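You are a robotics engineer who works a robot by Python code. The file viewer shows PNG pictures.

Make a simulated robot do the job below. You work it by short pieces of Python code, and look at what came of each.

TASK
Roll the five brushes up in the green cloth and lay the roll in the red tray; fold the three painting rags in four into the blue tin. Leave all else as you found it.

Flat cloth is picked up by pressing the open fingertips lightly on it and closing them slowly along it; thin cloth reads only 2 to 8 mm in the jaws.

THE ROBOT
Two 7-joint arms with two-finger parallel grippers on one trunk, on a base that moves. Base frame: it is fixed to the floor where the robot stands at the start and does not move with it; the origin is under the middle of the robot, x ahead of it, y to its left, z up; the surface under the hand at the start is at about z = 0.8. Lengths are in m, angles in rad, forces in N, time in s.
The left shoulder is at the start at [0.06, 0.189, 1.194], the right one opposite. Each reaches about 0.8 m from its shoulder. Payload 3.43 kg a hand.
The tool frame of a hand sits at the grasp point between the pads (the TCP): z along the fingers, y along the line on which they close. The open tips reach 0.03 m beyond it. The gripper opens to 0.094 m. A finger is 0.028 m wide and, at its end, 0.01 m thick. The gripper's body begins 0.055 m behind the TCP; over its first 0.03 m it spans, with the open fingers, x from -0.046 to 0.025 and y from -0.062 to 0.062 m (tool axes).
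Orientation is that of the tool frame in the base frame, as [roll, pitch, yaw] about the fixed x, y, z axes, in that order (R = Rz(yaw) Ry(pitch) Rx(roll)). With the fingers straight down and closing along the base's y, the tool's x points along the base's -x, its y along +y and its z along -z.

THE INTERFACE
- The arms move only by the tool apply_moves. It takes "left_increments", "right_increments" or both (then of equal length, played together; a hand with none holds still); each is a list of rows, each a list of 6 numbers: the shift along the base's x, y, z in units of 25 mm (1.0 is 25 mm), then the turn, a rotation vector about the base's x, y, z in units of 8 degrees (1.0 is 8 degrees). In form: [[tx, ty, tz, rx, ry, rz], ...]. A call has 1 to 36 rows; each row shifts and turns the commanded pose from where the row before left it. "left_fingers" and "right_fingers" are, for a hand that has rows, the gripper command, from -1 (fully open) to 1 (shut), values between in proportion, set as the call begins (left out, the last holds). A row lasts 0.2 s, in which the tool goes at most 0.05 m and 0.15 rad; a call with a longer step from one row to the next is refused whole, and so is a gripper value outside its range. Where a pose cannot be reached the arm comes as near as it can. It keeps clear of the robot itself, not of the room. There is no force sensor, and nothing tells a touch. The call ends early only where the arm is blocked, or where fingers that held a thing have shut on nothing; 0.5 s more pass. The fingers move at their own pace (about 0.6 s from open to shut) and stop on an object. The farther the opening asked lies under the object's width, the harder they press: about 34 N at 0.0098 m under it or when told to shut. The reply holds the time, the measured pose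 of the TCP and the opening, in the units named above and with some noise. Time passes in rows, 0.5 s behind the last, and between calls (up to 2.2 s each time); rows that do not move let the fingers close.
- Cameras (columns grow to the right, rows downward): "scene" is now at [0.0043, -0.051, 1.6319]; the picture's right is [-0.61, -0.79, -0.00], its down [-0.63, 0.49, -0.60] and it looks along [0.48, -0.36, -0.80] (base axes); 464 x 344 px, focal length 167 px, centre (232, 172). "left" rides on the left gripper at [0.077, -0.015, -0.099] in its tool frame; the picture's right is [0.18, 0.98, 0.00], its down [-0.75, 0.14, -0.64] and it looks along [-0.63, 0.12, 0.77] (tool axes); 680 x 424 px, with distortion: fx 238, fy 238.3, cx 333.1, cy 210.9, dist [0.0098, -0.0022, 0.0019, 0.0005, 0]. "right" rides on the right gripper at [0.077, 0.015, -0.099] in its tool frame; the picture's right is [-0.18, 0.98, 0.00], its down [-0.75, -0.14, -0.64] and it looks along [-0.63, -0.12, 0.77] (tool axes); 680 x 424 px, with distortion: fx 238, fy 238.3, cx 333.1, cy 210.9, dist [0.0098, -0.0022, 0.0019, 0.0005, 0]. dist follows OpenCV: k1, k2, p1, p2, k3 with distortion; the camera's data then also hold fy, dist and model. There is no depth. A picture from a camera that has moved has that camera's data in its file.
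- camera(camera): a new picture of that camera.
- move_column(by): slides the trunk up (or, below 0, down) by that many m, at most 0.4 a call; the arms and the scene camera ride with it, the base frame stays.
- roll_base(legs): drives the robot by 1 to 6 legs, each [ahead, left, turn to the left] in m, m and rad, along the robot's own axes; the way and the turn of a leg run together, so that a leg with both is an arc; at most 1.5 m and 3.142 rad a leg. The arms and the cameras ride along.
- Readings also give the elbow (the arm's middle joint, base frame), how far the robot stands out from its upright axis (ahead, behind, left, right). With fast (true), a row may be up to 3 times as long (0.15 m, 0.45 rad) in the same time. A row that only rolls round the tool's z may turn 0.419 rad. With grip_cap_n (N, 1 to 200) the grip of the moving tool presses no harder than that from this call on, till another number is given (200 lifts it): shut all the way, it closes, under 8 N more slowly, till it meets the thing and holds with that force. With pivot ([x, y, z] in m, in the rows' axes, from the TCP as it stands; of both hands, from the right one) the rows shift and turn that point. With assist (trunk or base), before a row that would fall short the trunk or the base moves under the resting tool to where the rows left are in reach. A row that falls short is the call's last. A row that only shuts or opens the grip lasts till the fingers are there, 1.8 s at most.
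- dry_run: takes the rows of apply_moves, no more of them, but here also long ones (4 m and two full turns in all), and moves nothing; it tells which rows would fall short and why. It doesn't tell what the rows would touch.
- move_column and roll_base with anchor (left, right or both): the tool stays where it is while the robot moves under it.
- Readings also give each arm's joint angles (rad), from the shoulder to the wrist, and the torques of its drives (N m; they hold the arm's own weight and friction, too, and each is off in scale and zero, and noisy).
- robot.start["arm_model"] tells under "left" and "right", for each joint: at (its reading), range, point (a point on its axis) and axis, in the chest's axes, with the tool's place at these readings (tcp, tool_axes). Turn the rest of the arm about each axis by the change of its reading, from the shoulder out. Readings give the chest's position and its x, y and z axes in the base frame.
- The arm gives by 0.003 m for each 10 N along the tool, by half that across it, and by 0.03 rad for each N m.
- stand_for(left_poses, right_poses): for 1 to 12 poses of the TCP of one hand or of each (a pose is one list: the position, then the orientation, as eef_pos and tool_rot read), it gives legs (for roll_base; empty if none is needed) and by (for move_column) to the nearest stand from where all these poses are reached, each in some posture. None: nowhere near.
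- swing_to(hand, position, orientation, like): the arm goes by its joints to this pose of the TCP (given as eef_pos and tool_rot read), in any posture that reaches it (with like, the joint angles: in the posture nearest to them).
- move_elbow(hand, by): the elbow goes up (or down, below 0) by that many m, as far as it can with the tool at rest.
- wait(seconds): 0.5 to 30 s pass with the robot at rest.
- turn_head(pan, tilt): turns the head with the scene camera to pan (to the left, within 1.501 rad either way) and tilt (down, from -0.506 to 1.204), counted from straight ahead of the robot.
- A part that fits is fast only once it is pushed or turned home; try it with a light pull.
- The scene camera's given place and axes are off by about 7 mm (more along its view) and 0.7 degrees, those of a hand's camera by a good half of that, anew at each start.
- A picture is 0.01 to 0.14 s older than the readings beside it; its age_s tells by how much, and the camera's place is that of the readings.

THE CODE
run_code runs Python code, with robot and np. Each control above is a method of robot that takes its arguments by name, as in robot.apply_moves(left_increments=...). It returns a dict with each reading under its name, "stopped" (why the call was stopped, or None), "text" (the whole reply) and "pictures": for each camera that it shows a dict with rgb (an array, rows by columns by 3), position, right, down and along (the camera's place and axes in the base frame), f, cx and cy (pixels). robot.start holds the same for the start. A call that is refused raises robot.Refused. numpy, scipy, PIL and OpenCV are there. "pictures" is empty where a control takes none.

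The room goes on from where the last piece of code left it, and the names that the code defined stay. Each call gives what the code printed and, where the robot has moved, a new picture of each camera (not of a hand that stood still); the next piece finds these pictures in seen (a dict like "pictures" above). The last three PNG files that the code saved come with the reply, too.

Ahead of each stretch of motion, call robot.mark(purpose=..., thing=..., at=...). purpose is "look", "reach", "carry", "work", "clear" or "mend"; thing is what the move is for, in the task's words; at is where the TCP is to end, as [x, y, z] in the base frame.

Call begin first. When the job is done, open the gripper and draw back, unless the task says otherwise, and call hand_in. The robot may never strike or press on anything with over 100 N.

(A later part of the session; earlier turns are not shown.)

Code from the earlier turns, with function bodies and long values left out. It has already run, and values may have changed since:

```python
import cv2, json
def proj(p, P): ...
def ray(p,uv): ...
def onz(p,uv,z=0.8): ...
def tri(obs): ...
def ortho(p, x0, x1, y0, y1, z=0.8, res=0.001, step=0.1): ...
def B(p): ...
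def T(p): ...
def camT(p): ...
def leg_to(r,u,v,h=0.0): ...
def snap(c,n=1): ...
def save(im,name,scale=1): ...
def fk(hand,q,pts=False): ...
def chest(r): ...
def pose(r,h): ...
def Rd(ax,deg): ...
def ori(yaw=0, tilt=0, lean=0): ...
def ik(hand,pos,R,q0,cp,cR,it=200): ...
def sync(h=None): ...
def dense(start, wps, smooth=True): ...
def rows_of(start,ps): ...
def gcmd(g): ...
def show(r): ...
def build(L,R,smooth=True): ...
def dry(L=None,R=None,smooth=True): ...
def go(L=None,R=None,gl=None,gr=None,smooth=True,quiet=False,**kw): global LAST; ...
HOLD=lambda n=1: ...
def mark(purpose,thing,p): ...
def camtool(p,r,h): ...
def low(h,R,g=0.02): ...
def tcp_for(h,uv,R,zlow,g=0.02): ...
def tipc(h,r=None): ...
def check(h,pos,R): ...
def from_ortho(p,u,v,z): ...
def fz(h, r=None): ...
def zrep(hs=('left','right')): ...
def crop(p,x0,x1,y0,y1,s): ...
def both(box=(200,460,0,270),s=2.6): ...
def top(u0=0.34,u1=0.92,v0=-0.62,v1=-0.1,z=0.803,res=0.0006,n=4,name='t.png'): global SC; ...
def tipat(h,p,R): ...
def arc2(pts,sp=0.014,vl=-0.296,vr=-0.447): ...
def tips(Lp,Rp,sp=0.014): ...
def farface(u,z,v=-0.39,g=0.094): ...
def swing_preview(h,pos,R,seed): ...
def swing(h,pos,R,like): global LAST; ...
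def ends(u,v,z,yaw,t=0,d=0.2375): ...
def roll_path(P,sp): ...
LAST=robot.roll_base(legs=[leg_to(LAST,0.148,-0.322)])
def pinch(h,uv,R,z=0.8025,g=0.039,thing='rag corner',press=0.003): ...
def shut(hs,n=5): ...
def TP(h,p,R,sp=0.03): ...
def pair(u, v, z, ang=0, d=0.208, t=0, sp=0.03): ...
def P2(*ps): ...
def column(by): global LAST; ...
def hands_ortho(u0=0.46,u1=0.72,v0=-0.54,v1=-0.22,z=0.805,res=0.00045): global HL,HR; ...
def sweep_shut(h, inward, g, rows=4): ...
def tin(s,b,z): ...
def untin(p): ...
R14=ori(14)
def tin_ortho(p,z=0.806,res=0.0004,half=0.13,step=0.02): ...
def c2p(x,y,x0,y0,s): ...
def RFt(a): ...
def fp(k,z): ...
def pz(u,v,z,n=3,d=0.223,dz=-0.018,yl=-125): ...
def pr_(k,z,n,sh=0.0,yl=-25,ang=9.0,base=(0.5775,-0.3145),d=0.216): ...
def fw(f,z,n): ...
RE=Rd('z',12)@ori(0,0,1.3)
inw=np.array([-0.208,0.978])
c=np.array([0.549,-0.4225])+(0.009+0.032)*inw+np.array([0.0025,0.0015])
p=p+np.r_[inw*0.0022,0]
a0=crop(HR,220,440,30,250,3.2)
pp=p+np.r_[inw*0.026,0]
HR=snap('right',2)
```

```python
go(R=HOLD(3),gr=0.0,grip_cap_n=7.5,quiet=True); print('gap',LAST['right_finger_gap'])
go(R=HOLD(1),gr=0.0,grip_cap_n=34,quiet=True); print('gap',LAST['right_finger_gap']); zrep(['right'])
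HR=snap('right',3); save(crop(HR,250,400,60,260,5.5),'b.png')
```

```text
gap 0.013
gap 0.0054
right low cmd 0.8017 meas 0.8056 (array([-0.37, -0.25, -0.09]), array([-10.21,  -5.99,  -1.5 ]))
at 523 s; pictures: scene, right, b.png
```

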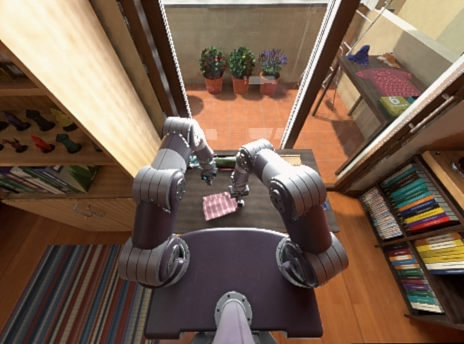

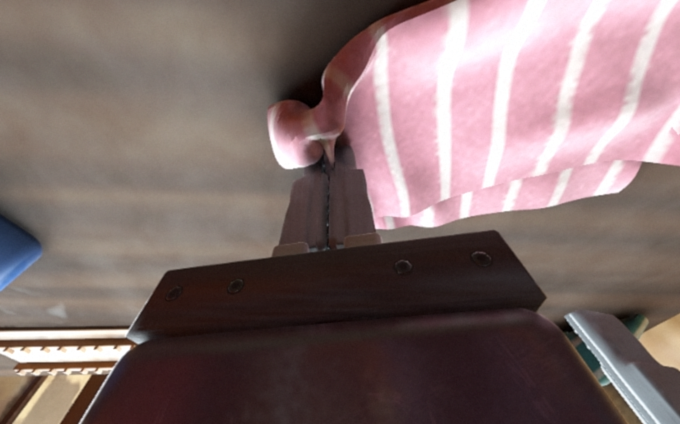

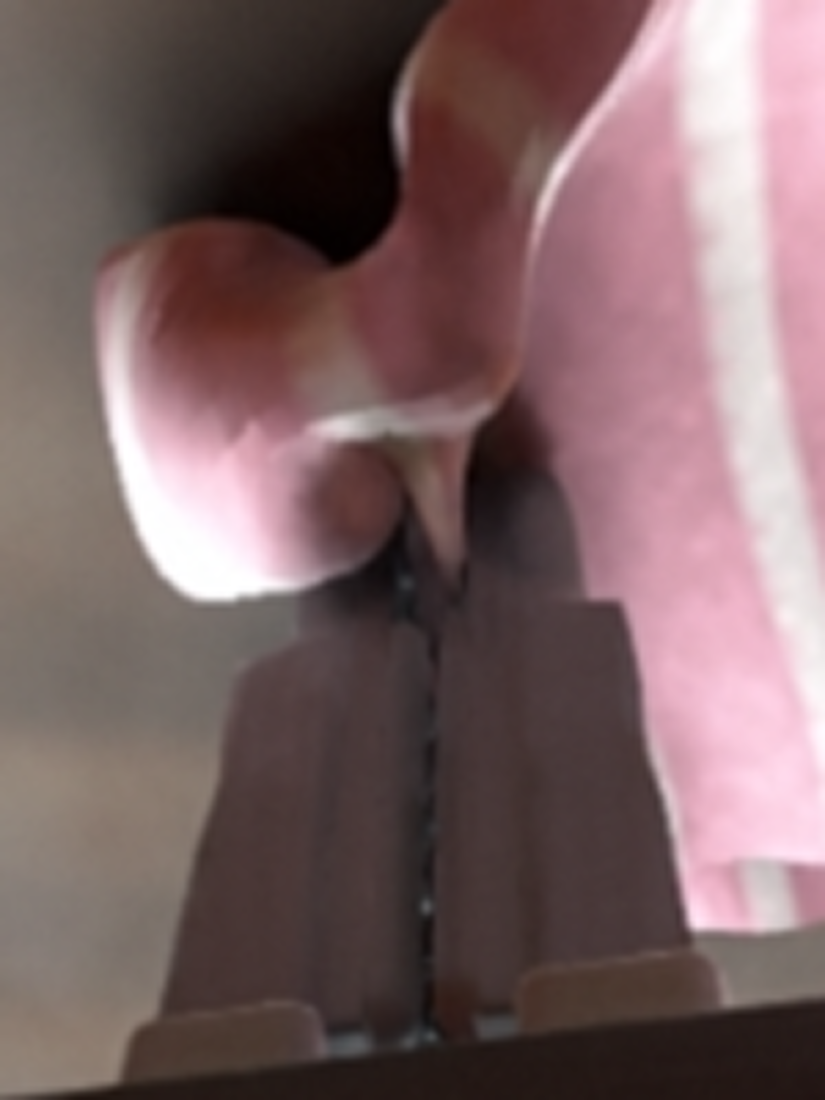

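```python
import inspect
top(0.34,0.92,-0.85,0.1,res=0.0009)
both((0,680,0,424),1.2)
print(tipc('left'),tipc('right'))
```

```text
[ 0.62357228 -0.19925058  0.86621064] [ 0.53524045 -0.35469907  0.80602784]
at 523 s; pictures: t.png, a.png
```

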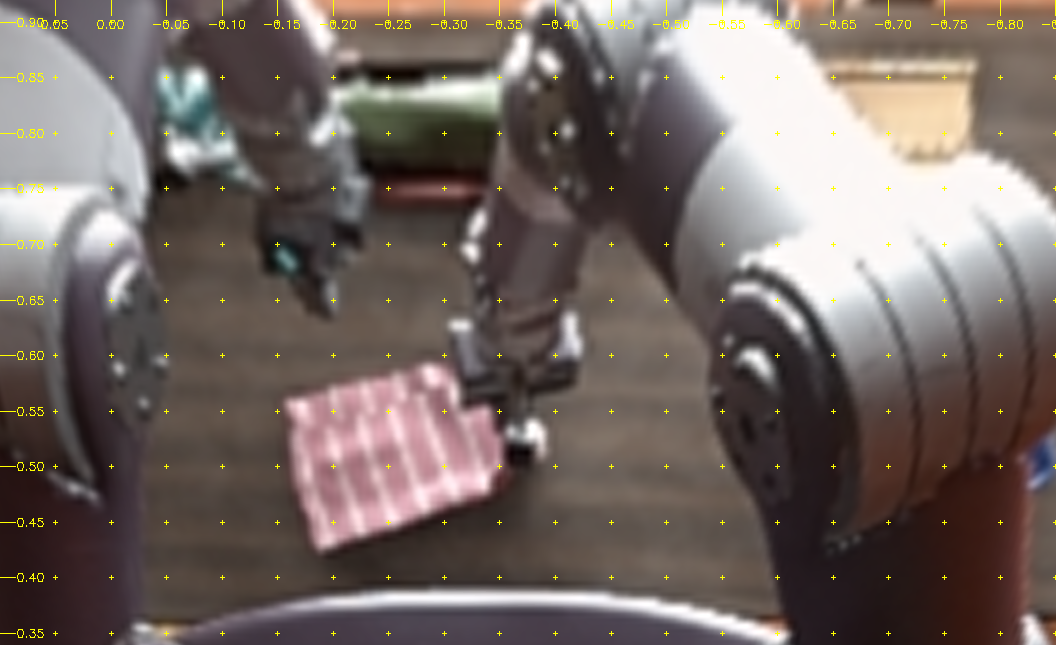

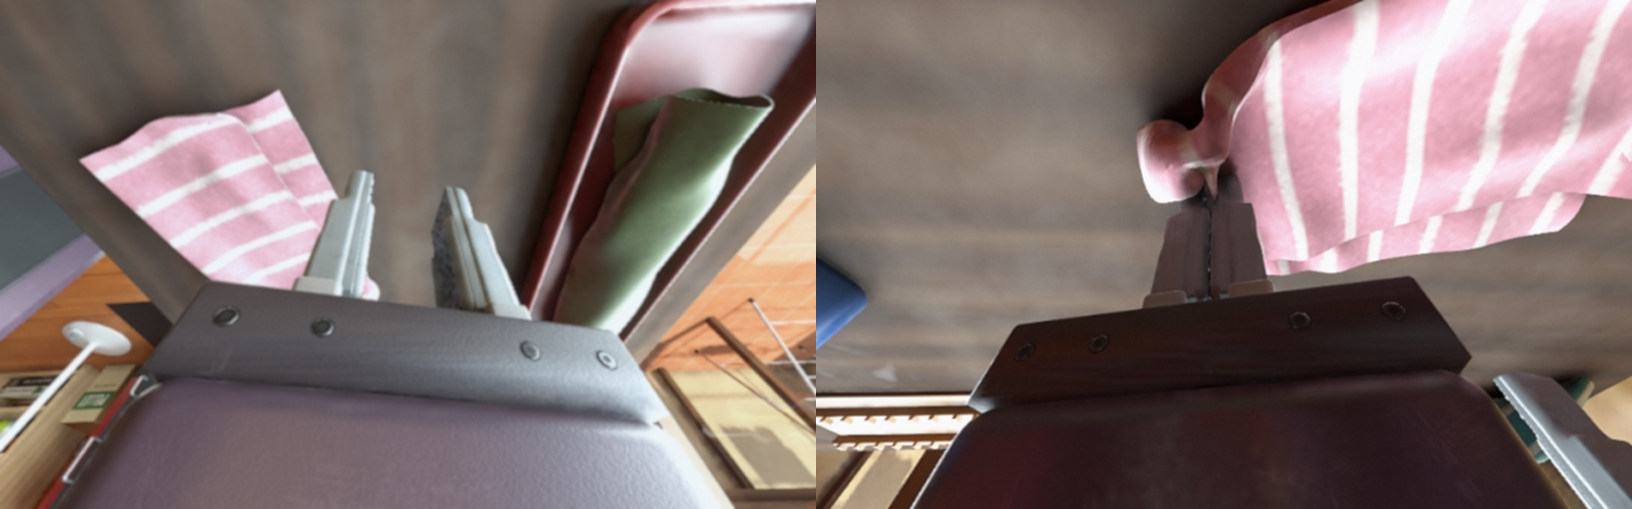

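```python
mark('carry','pink rag',(0.53,-0.345,0.87))
go(R=[TP('right',(0.535,-0.353,0.825),RE,0.01),TP('right',(0.533,-0.345,0.87),RE,0.015)],grip_cap_n=34)
both((0,680,0,424),1.2)
SC=snap('scene',4); save(crop(SC,130,330,120,300,5),'t.png')
```

```text
t=525.1 stop=None
 left p=[ 0.6217 -0.2044  0.8922] err=[-1.2  0.7  1.2] rot_err=0.005 gap=0.0338 q=[-0.16  1.01  0.3   1.5  -0.01  0.33 -1.66]
 right p=[ 0.5353 -0.3463  0.8992] err=[-3.1 -1.2  0.9] rot_err=0.002 gap=0.0050 q=[-0.46  0.66  0.82  1.38  0.07  0.27  0.18]
at 525 s; pictures: scene, right, a.png, t.png
```

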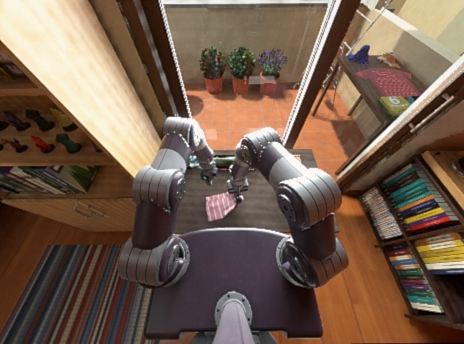

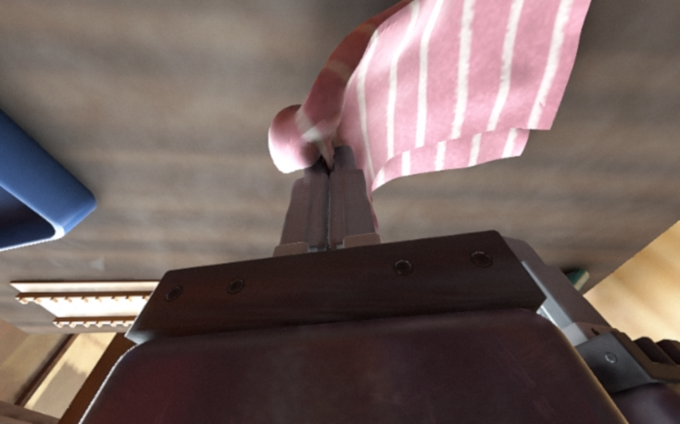

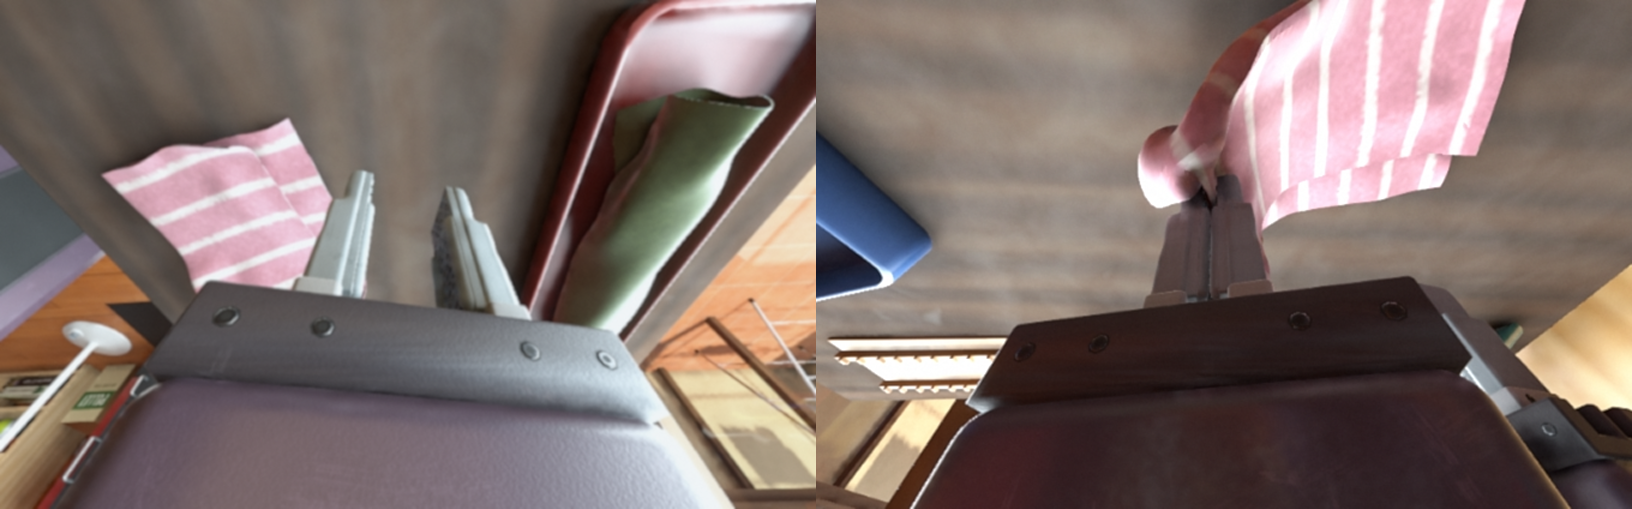

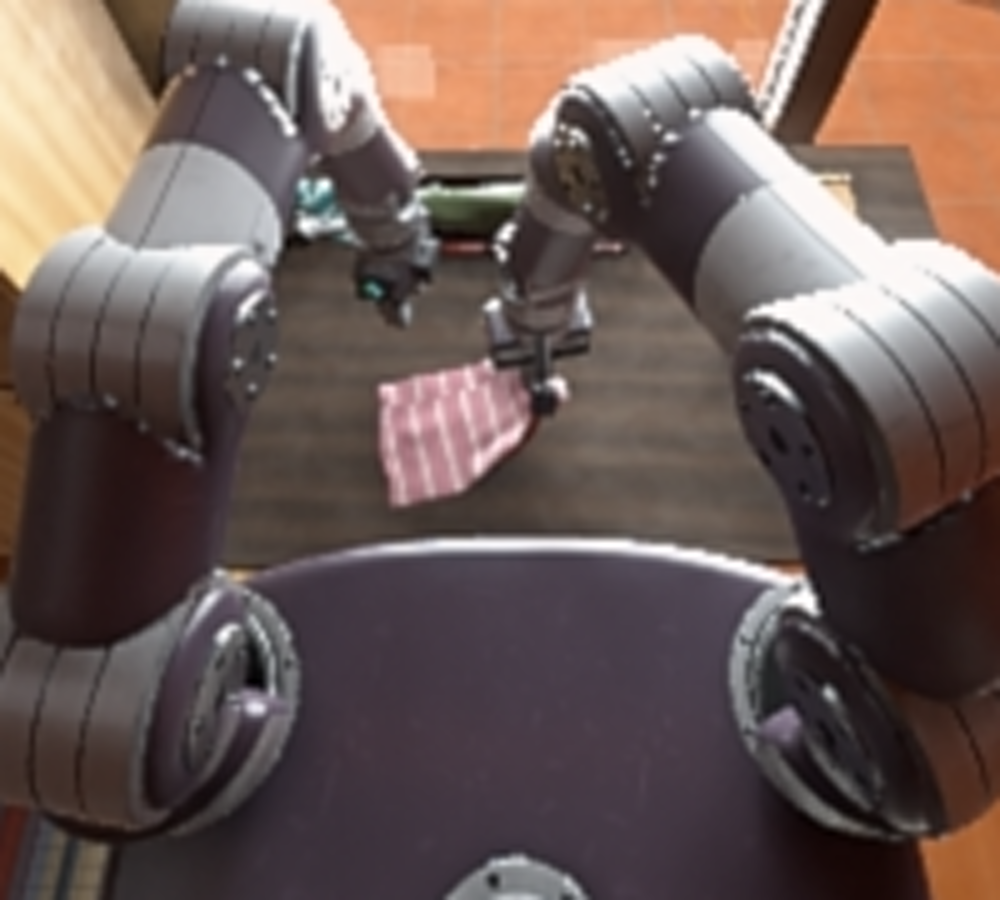

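```python
mark('carry','pink rag',(0.53,-0.34,0.97))
go(R=[TP('right',(0.53,-0.34,0.97),RE,0.02)],grip_cap_n=34)
both((0,680,0,424),1.2)
SC=snap('scene',4); save(crop(SC,180,290,140,250,9),'t.png')
```

```text
t=527.1 stop=None
 left p=[ 0.6219 -0.2044  0.892 ] err=[-1.   0.7  1. ] rot_err=0.005 gap=0.0338 q=[-0.16  1.01  0.3   1.5  -0.01  0.33 -1.66]
 right p=[ 0.5329 -0.3411  0.9992] err=[-2.5 -1.   0.9] rot_err=0.002 gap=0.0050 q=[-0.48  0.38  0.76  1.56  0.04  0.44  0.23]
at 527 s; pictures: scene, right, a.png, t.png
```

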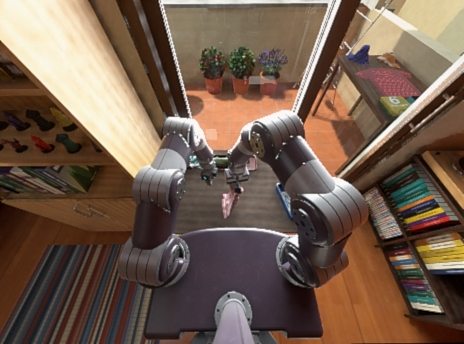

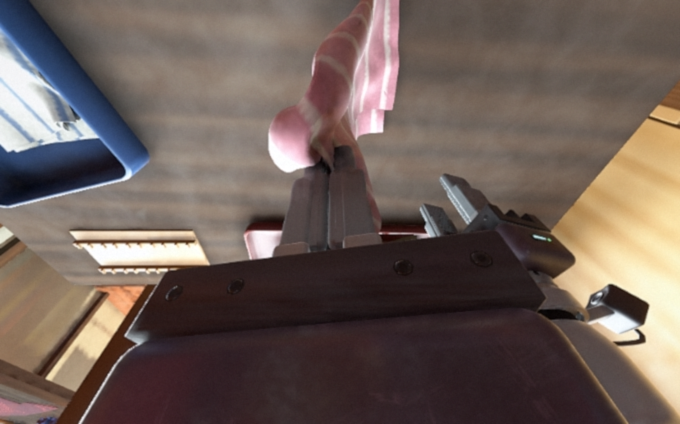

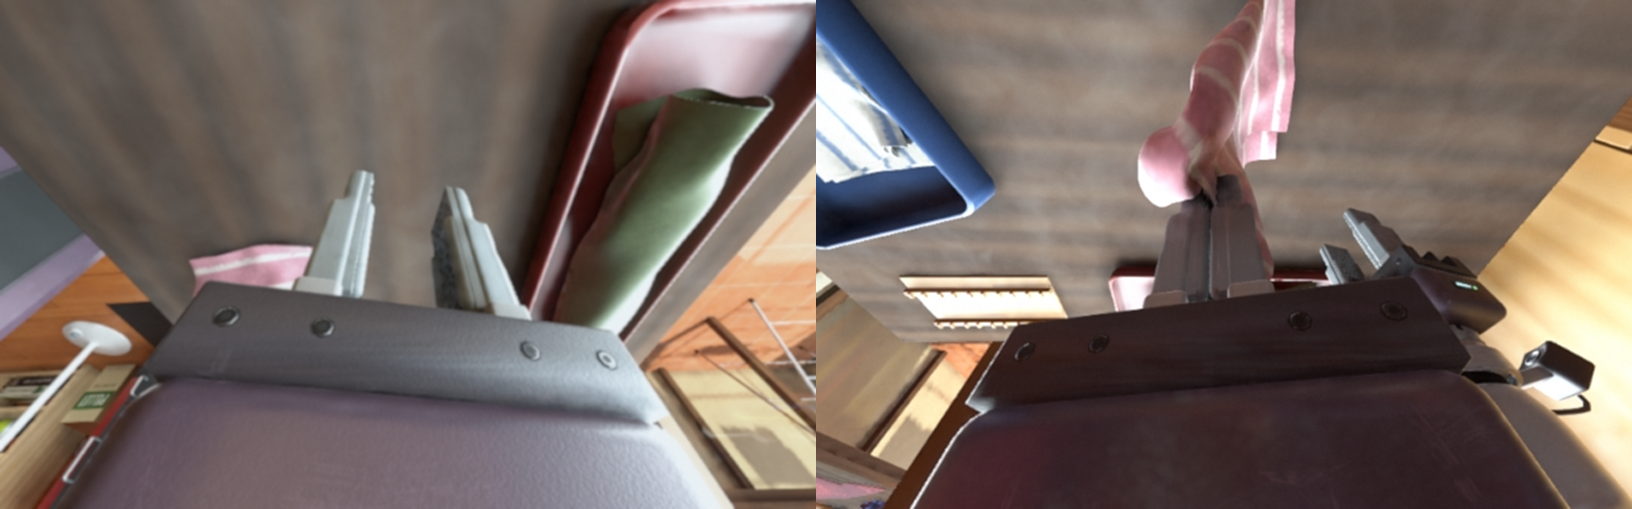

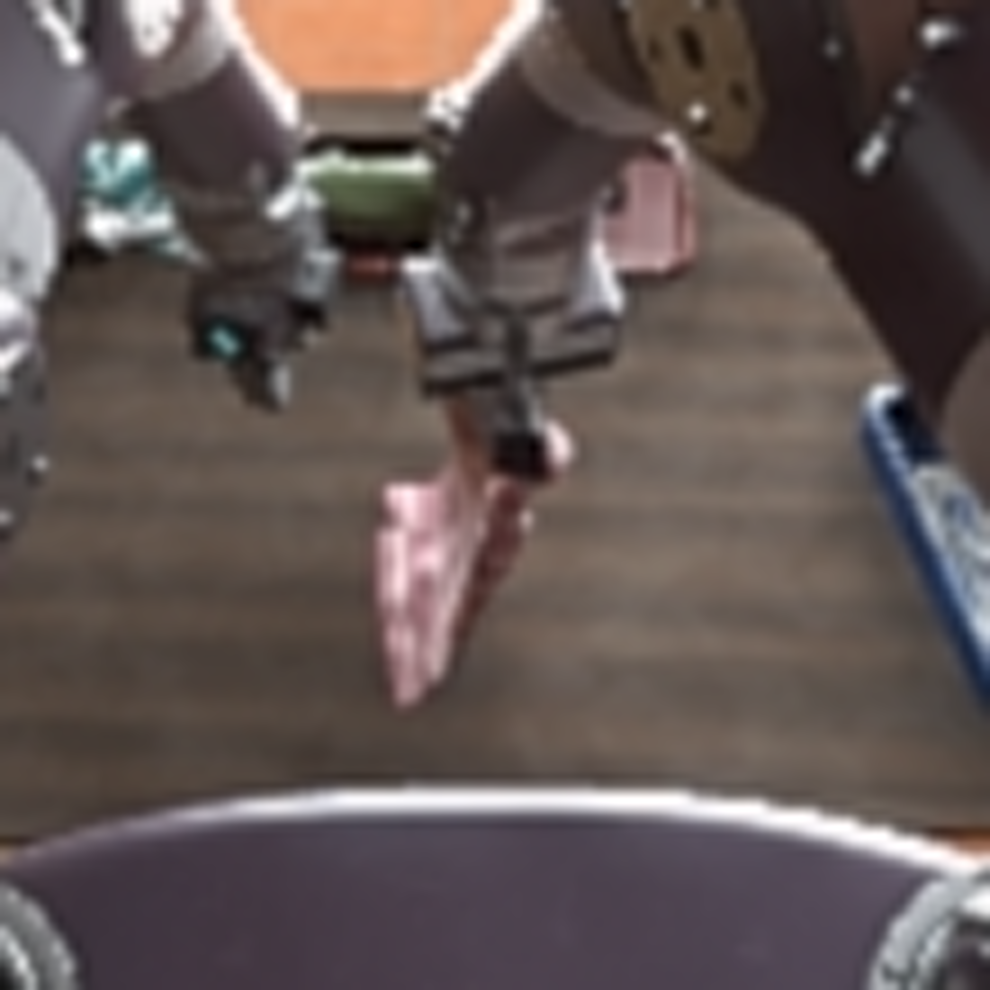

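```python
print(tin(0.07,0.0,1.07))
mark('carry','pink rag',tin(0.06,0.01,1.07))
Rm=Rd('z',13)@ori(0)
go(R=[TP('right',(0.53,-0.37,1.03),Rm,0.02),TP('right',(0.535,-0.48,1.07),Rm,0.022),TP('right',tin(-0.05,0.01,1.075),R14,0.022),TP('right',tin(0.06,0.01,1.07),R14,0.016)],grip_cap_n=34)
PR=snap('right',3); save(PR['rgb'],'a.png')
SC=snap('scene',4); save(crop(SC,220,340,130,250,8),'t.png')
```

```text
(np.float64(0.5519345326919768), np.float64(-0.7649207008393197), 1.07)
t=533.4 stop=None
 left p=[ 0.6216 -0.2058  0.892 ] err=[-1.3 -0.6  1. ] rot_err=0.006 gap=0.0338 q=[-0.16  1.01  0.3   1.5  -0.01  0.33 -1.66]
 right p=[ 0.5615 -0.7529  1.0992] err=[-3.  -0.8  0.9] rot_err=0.002 gap=0.0050 q=[ 0.59  0.38  0.53  1.42  0.    0.8  -0.84]
at 534 s; pictures: scene, right, a.png, t.png
```

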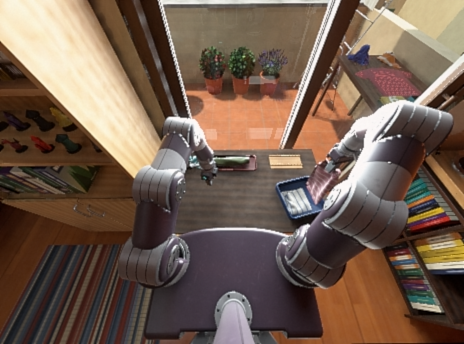

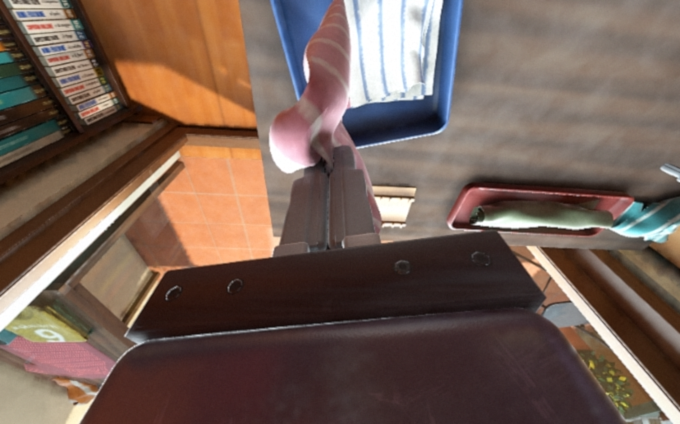

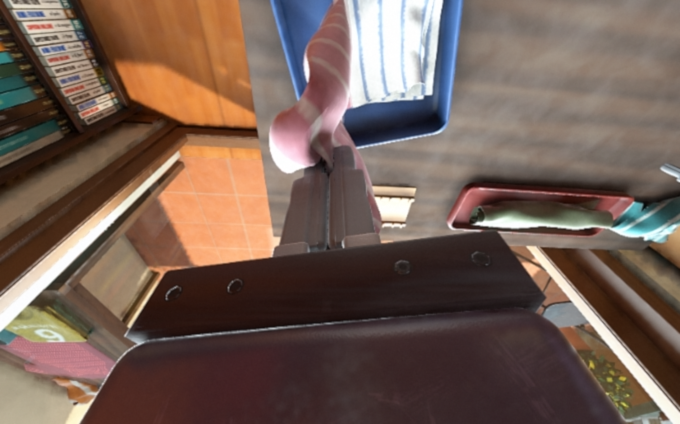

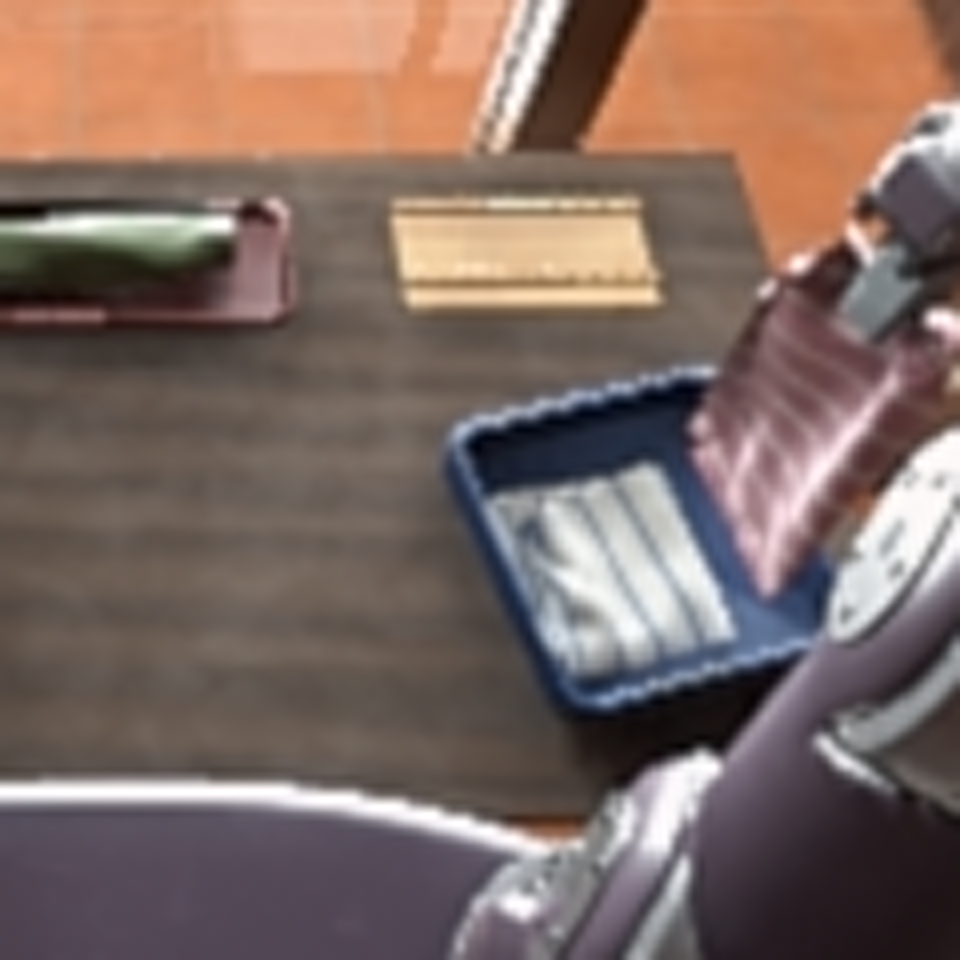

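```python
def ray_s(p,px,s):
    a=np.array(onz(p,px,0.8)); b=np.array(onz(p,px,1.0))
    sa=untin(a)[0]; sb=untin(b)[0]; t=(s-sa)/(sb-sa); q=a+t*(b-a); return np.round(np.r_[untin(q)[:2],q[2]],4)
for nm,xy in [('near',(768,595)),('far',(695,445)),('fartop',(790,280)),('tip',(862,335))]:
    px=c2p(*xy,220,130,8)
    print(nm,[ray_s(SC,px,s) for s in (0.05,0.06,0.07)])
print(untin(tipc('right')))
save(tin_ortho(PR,0.81),'a.png')
```

```text
near [array([ 0.05  , -0.0583,  0.8627]), array([ 0.06  , -0.0541,  0.8462]), array([ 0.07  , -0.0498,  0.8298])]
far [array([0.05  , 0.0493, 0.8729]), array([0.06  , 0.0556, 0.8567]), array([0.07  , 0.062 , 0.8405])]
fartop [array([0.05  , 0.0674, 1.0441]), array([0.06  , 0.0741, 1.0313]), array([0.07  , 0.0809, 1.0185])]
tip [array([0.05  , 0.0117, 1.0688]), array([0.06  , 0.0174, 1.0564]), array([0.07  , 0.023 , 1.0441])]
[0.06   0.0068]
at 534 s; pictures: a.png
```

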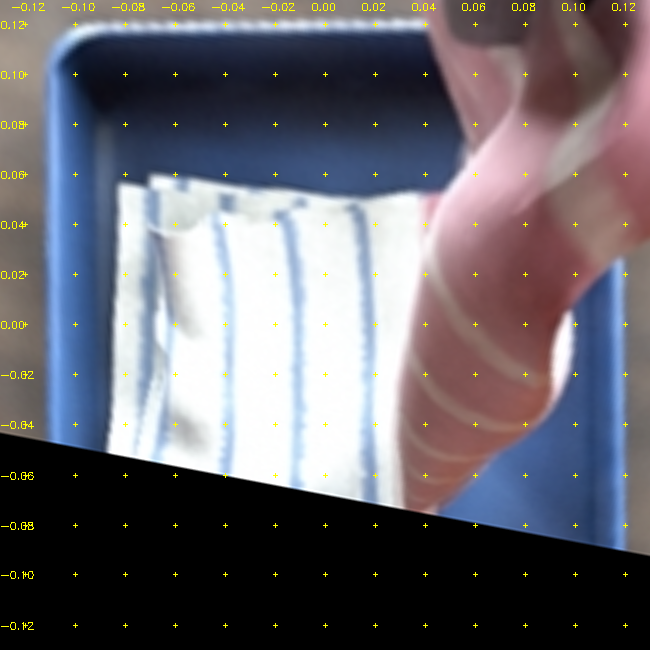

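```python
b=0.006
mark('carry','pink rag',tin(-0.058,b,0.886))
go(R=[TP('right',tin(0.088,b,1.045),R14,0.012),TP('right',tin(0.088,b,1.018),R14,0.012),TP('right',tin(0.075,b,0.998),R14,0.012),TP('right',tin(0.05,b,0.978),R14,0.014),TP('right',tin(0.012,b,0.946),R14,0.015),TP('right',tin(-0.03,b,0.912),R14,0.015),TP('right',tin(-0.056,b,0.888),R14,0.012)],grip_cap_n=34)
PR=snap('right',3); save(np.hstack([tin_ortho(PR,0.81),cv2.resize(PR['rgb'],(1042,650))]),'a.png')
SC=snap('scene',4); save(crop(SC,240,340,140,240,9),'t.png')
```

```text
t=539.2 stop=None
 left p=[ 0.6217 -0.2056  0.892 ] err=[-1.2 -0.4  1. ] rot_err=0.005 gap=0.0338 q=[-0.16  1.01  0.3   1.5  -0.01  0.33 -1.66]
 right p=[ 0.5299 -0.6412  0.9179] err=[-2.7 -0.7  1.6] rot_err=0.003 gap=0.0050 q=[ 0.38  0.57  0.83  1.51  0.01  0.23 -0.63]
at 539 s; pictures: scene, right, a.png, t.png
```

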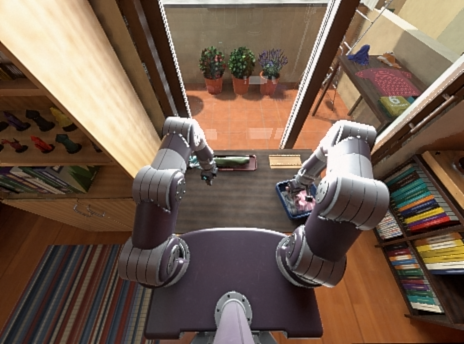

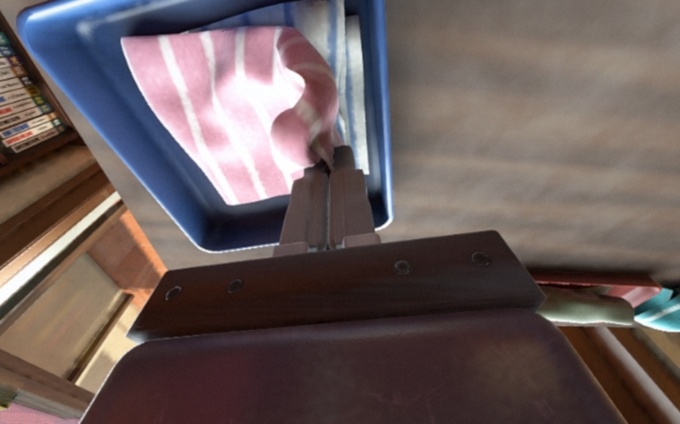

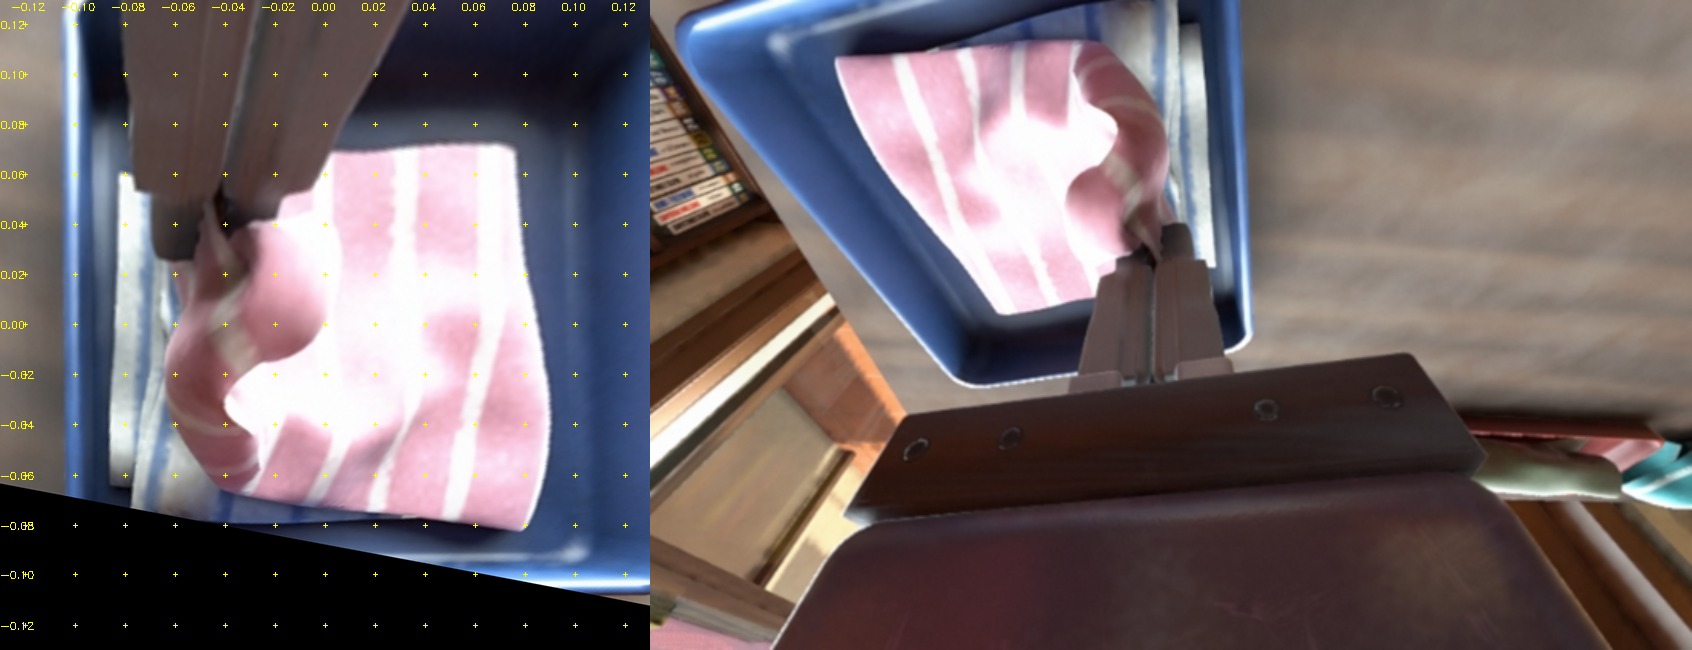

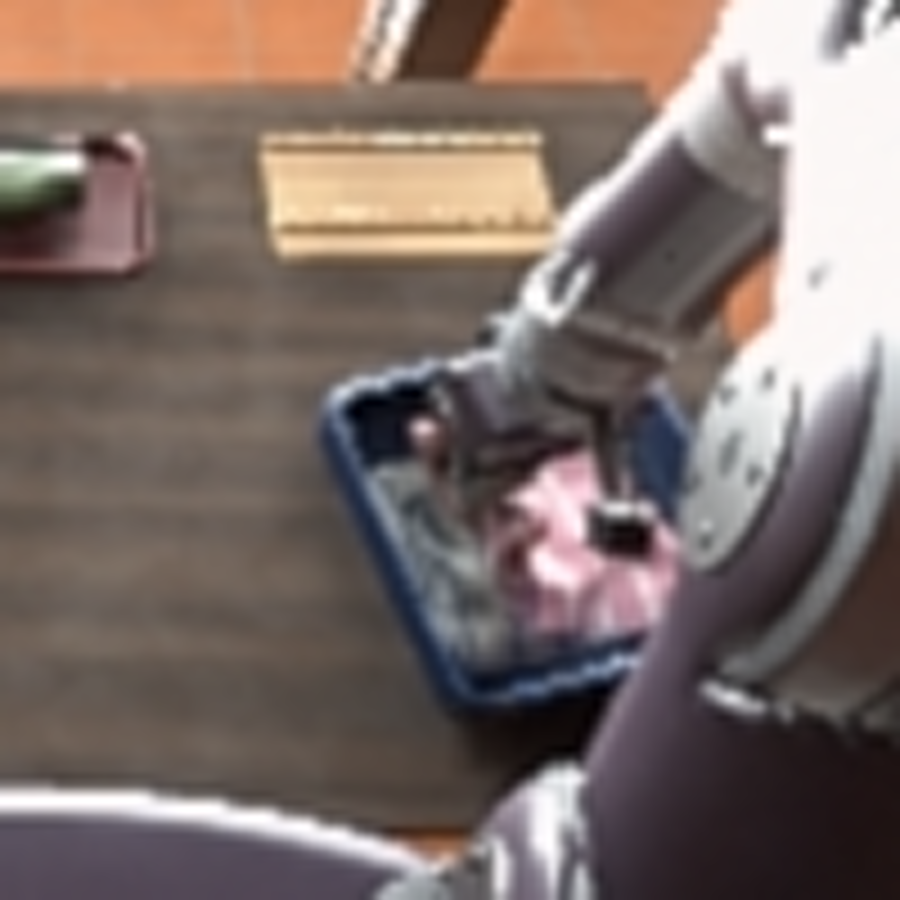

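```python
b=0.004
mark('work','pink rag',tin(0.006,b,0.838))
go(R=[TP('right',tin(-0.064,b,0.876),R14,0.008),TP('right',tin(-0.042,b,0.876),R14,0.01),TP('right',tin(-0.016,b,0.867),R14,0.01),TP('right',tin(0.001,b,0.850),R14,0.01),TP('right',tin(0.006,b,0.838),R14,0.008)],grip_cap_n=34)
PR=snap('right',3); save(np.hstack([tin_ortho(PR,0.815),cv2.resize(PR['rgb'],(1042,650))]),'a.png')
SC=snap('scene',4); save(crop(SC,240,340,140,240,9),'t.png')
```

```text
t=542.3 stop=None
 left p=[ 0.6217 -0.2057  0.892 ] err=[-1.2 -0.6  1. ] rot_err=0.006 gap=0.0338 q=[-0.16  1.01  0.3   1.5  -0.01  0.33 -1.66]
 right p=[ 0.5431 -0.7025  0.8677] err=[-2.5 -1.3  1.4] rot_err=0.002 gap=0.0050 q=[ 0.51  0.82  0.76  1.28  0.01  0.28 -0.76]
at 542 s; pictures: scene, right, a.png, t.png
```

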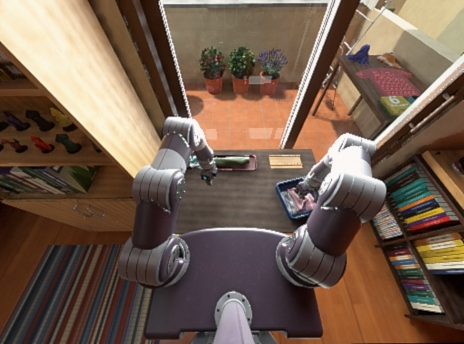

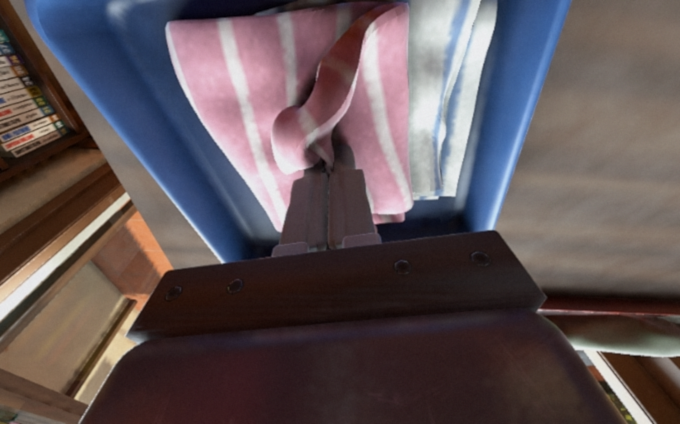

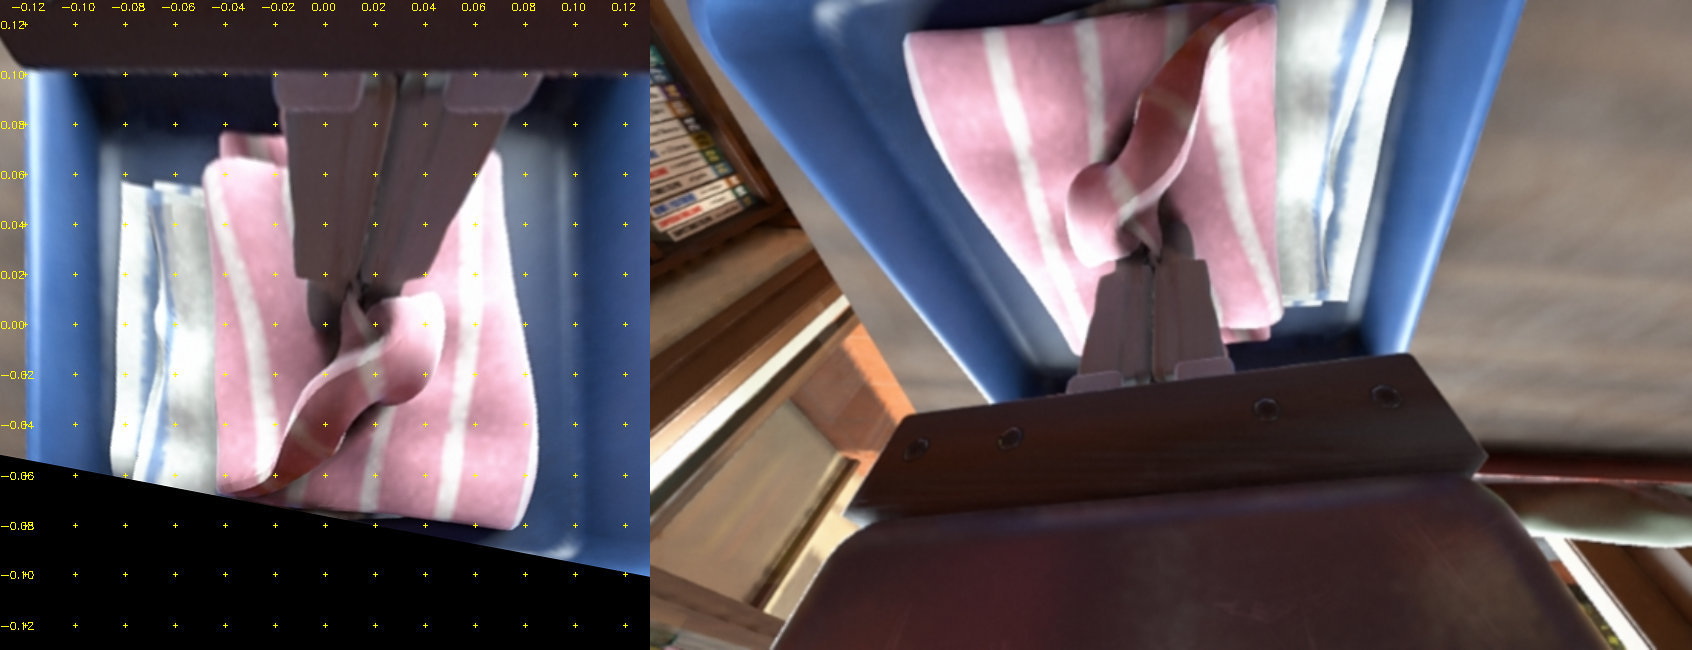

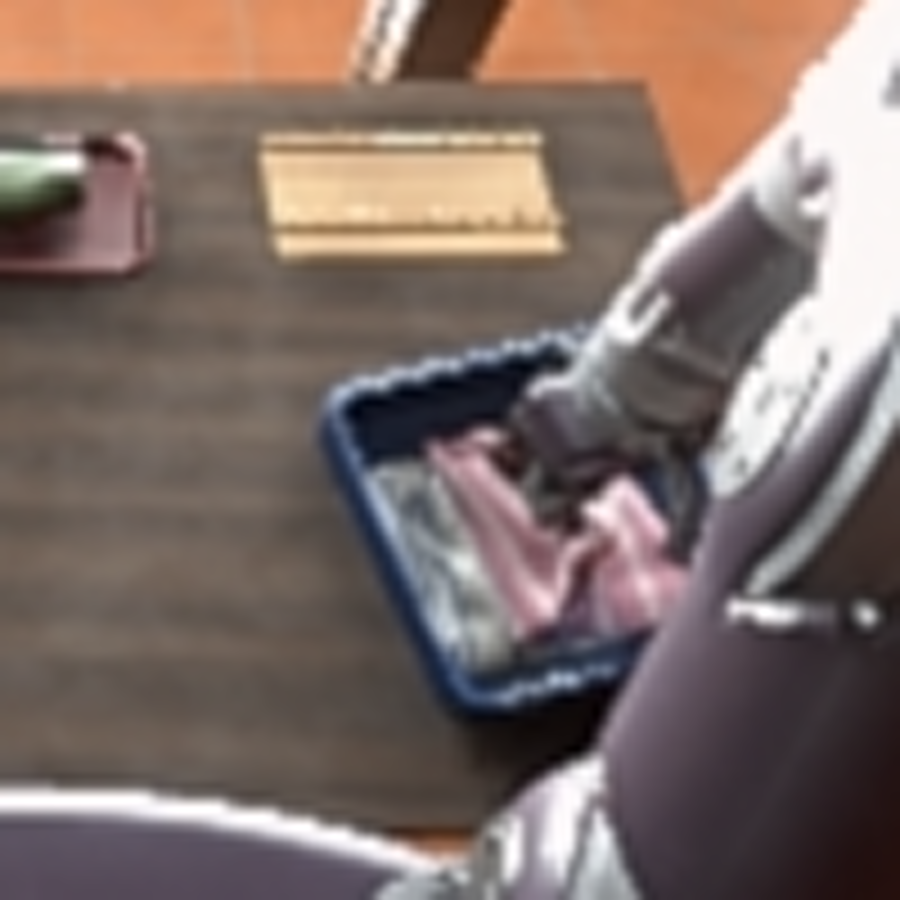

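```python
b=0.002
mark('work','pink rag',tin(0.022,b,0.815))
go(R=[TP('right',tin(0.007,b,0.825),R14,0.007),TP('right',tin(0.007,b,0.815),R14,0.005)],quiet=True)
go(R=[TP('right',tin(0.015,b,0.815),R14,2)],gr=0.02,quiet=True)
go(R=[TP('right',tin(0.024,b,0.815),R14,2)],gr=0.038)
zrep(['right'])
PR=snap('right',3); save(np.hstack([tin_ortho(PR,0.815),cv2.resize(PR['rgb'],(1042,650))]),'a.png')
```

```text
t=545.3 stop=None
 left p=[ 0.6216 -0.2056  0.892 ] err=[-1.3 -0.5  1. ] rot_err=0.005 gap=0.0338 q=[-0.16  1.01  0.3   1.5  -0.01  0.33 -1.66]
 right p=[ 0.5458 -0.7199  0.845 ] err=[-2.3 -0.8  1.7] rot_err=0.004 gap=0.0378 q=[ 0.55  0.92  0.73  1.19  0.01  0.3  -0.8 ]
right low cmd 0.8150 meas 0.8166 (array([-0.4 , -0.27, -0.11]), array([-12.52,  -7.56,  -2.19]))
at 545 s; pictures: scene, right, a.png
```

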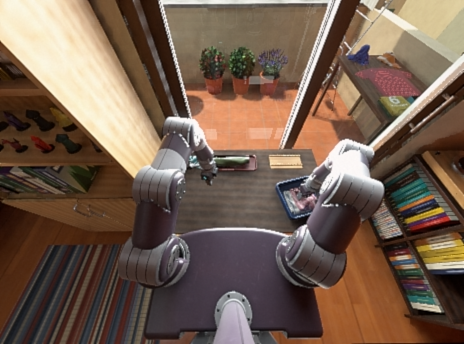

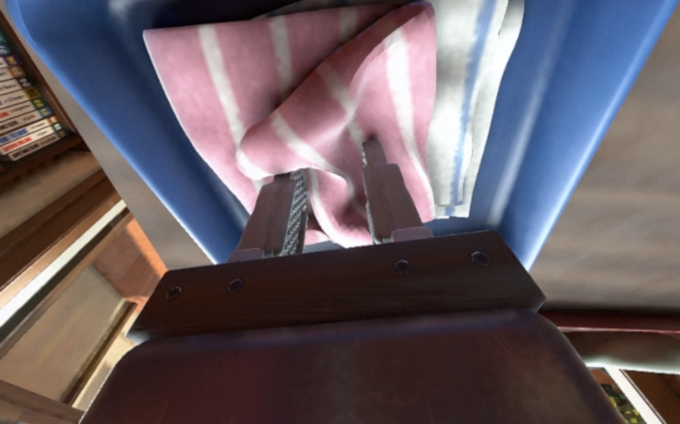

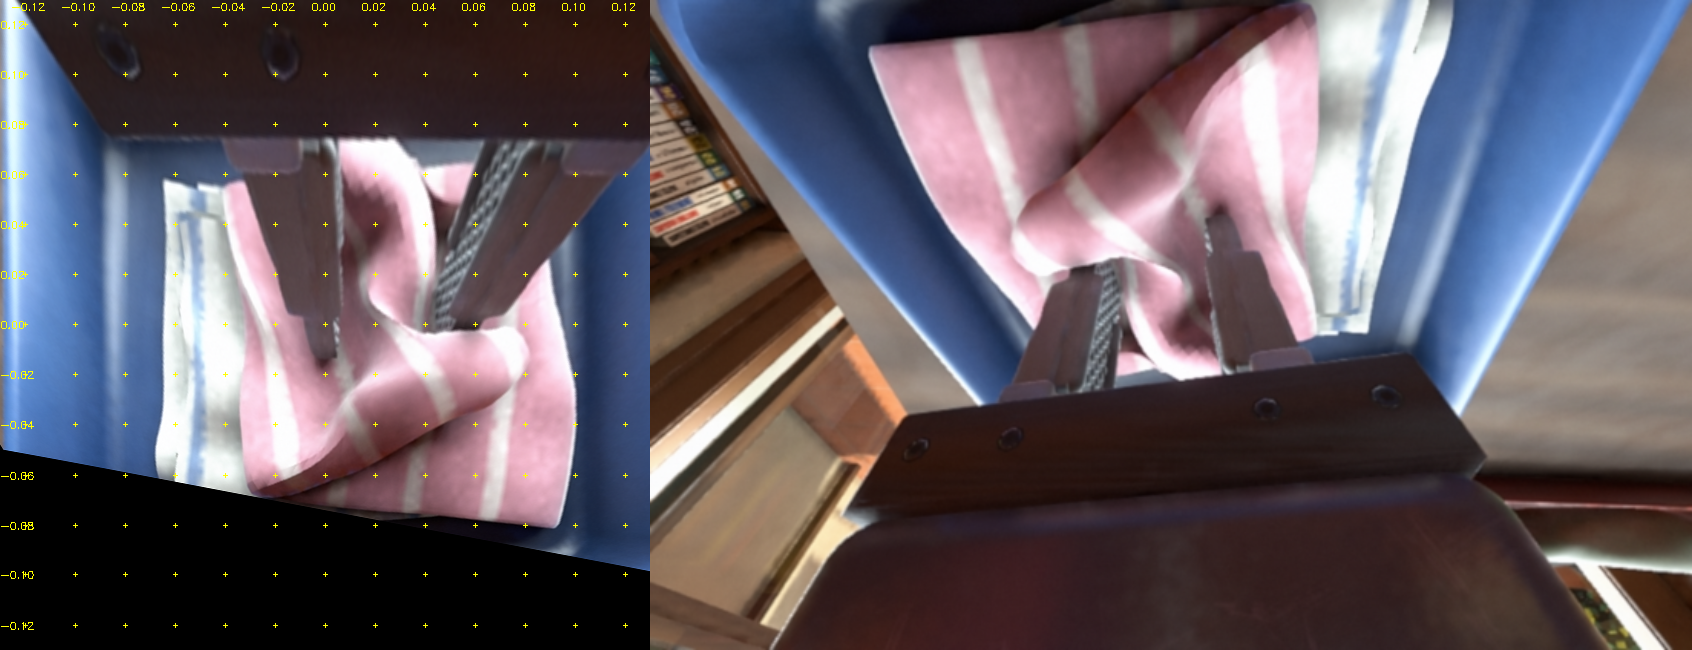

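```python
print(LAST['time'] if 'time' in LAST else '', untin(tipc('right')), tipc('right'), LAST['right_finger_gap'])
PR=snap('right',4); save(crop(PR,120,540,0,270,3.2),'a.png')
SC=snap('scene',6); save(crop(SC,265,335,165,235,13),'t.png')
```

```text
[ 0.0241 -0.0003] [ 0.54052235 -0.72044457  0.81669179] 0.0378
at 545 s; pictures: a.png, t.png
```

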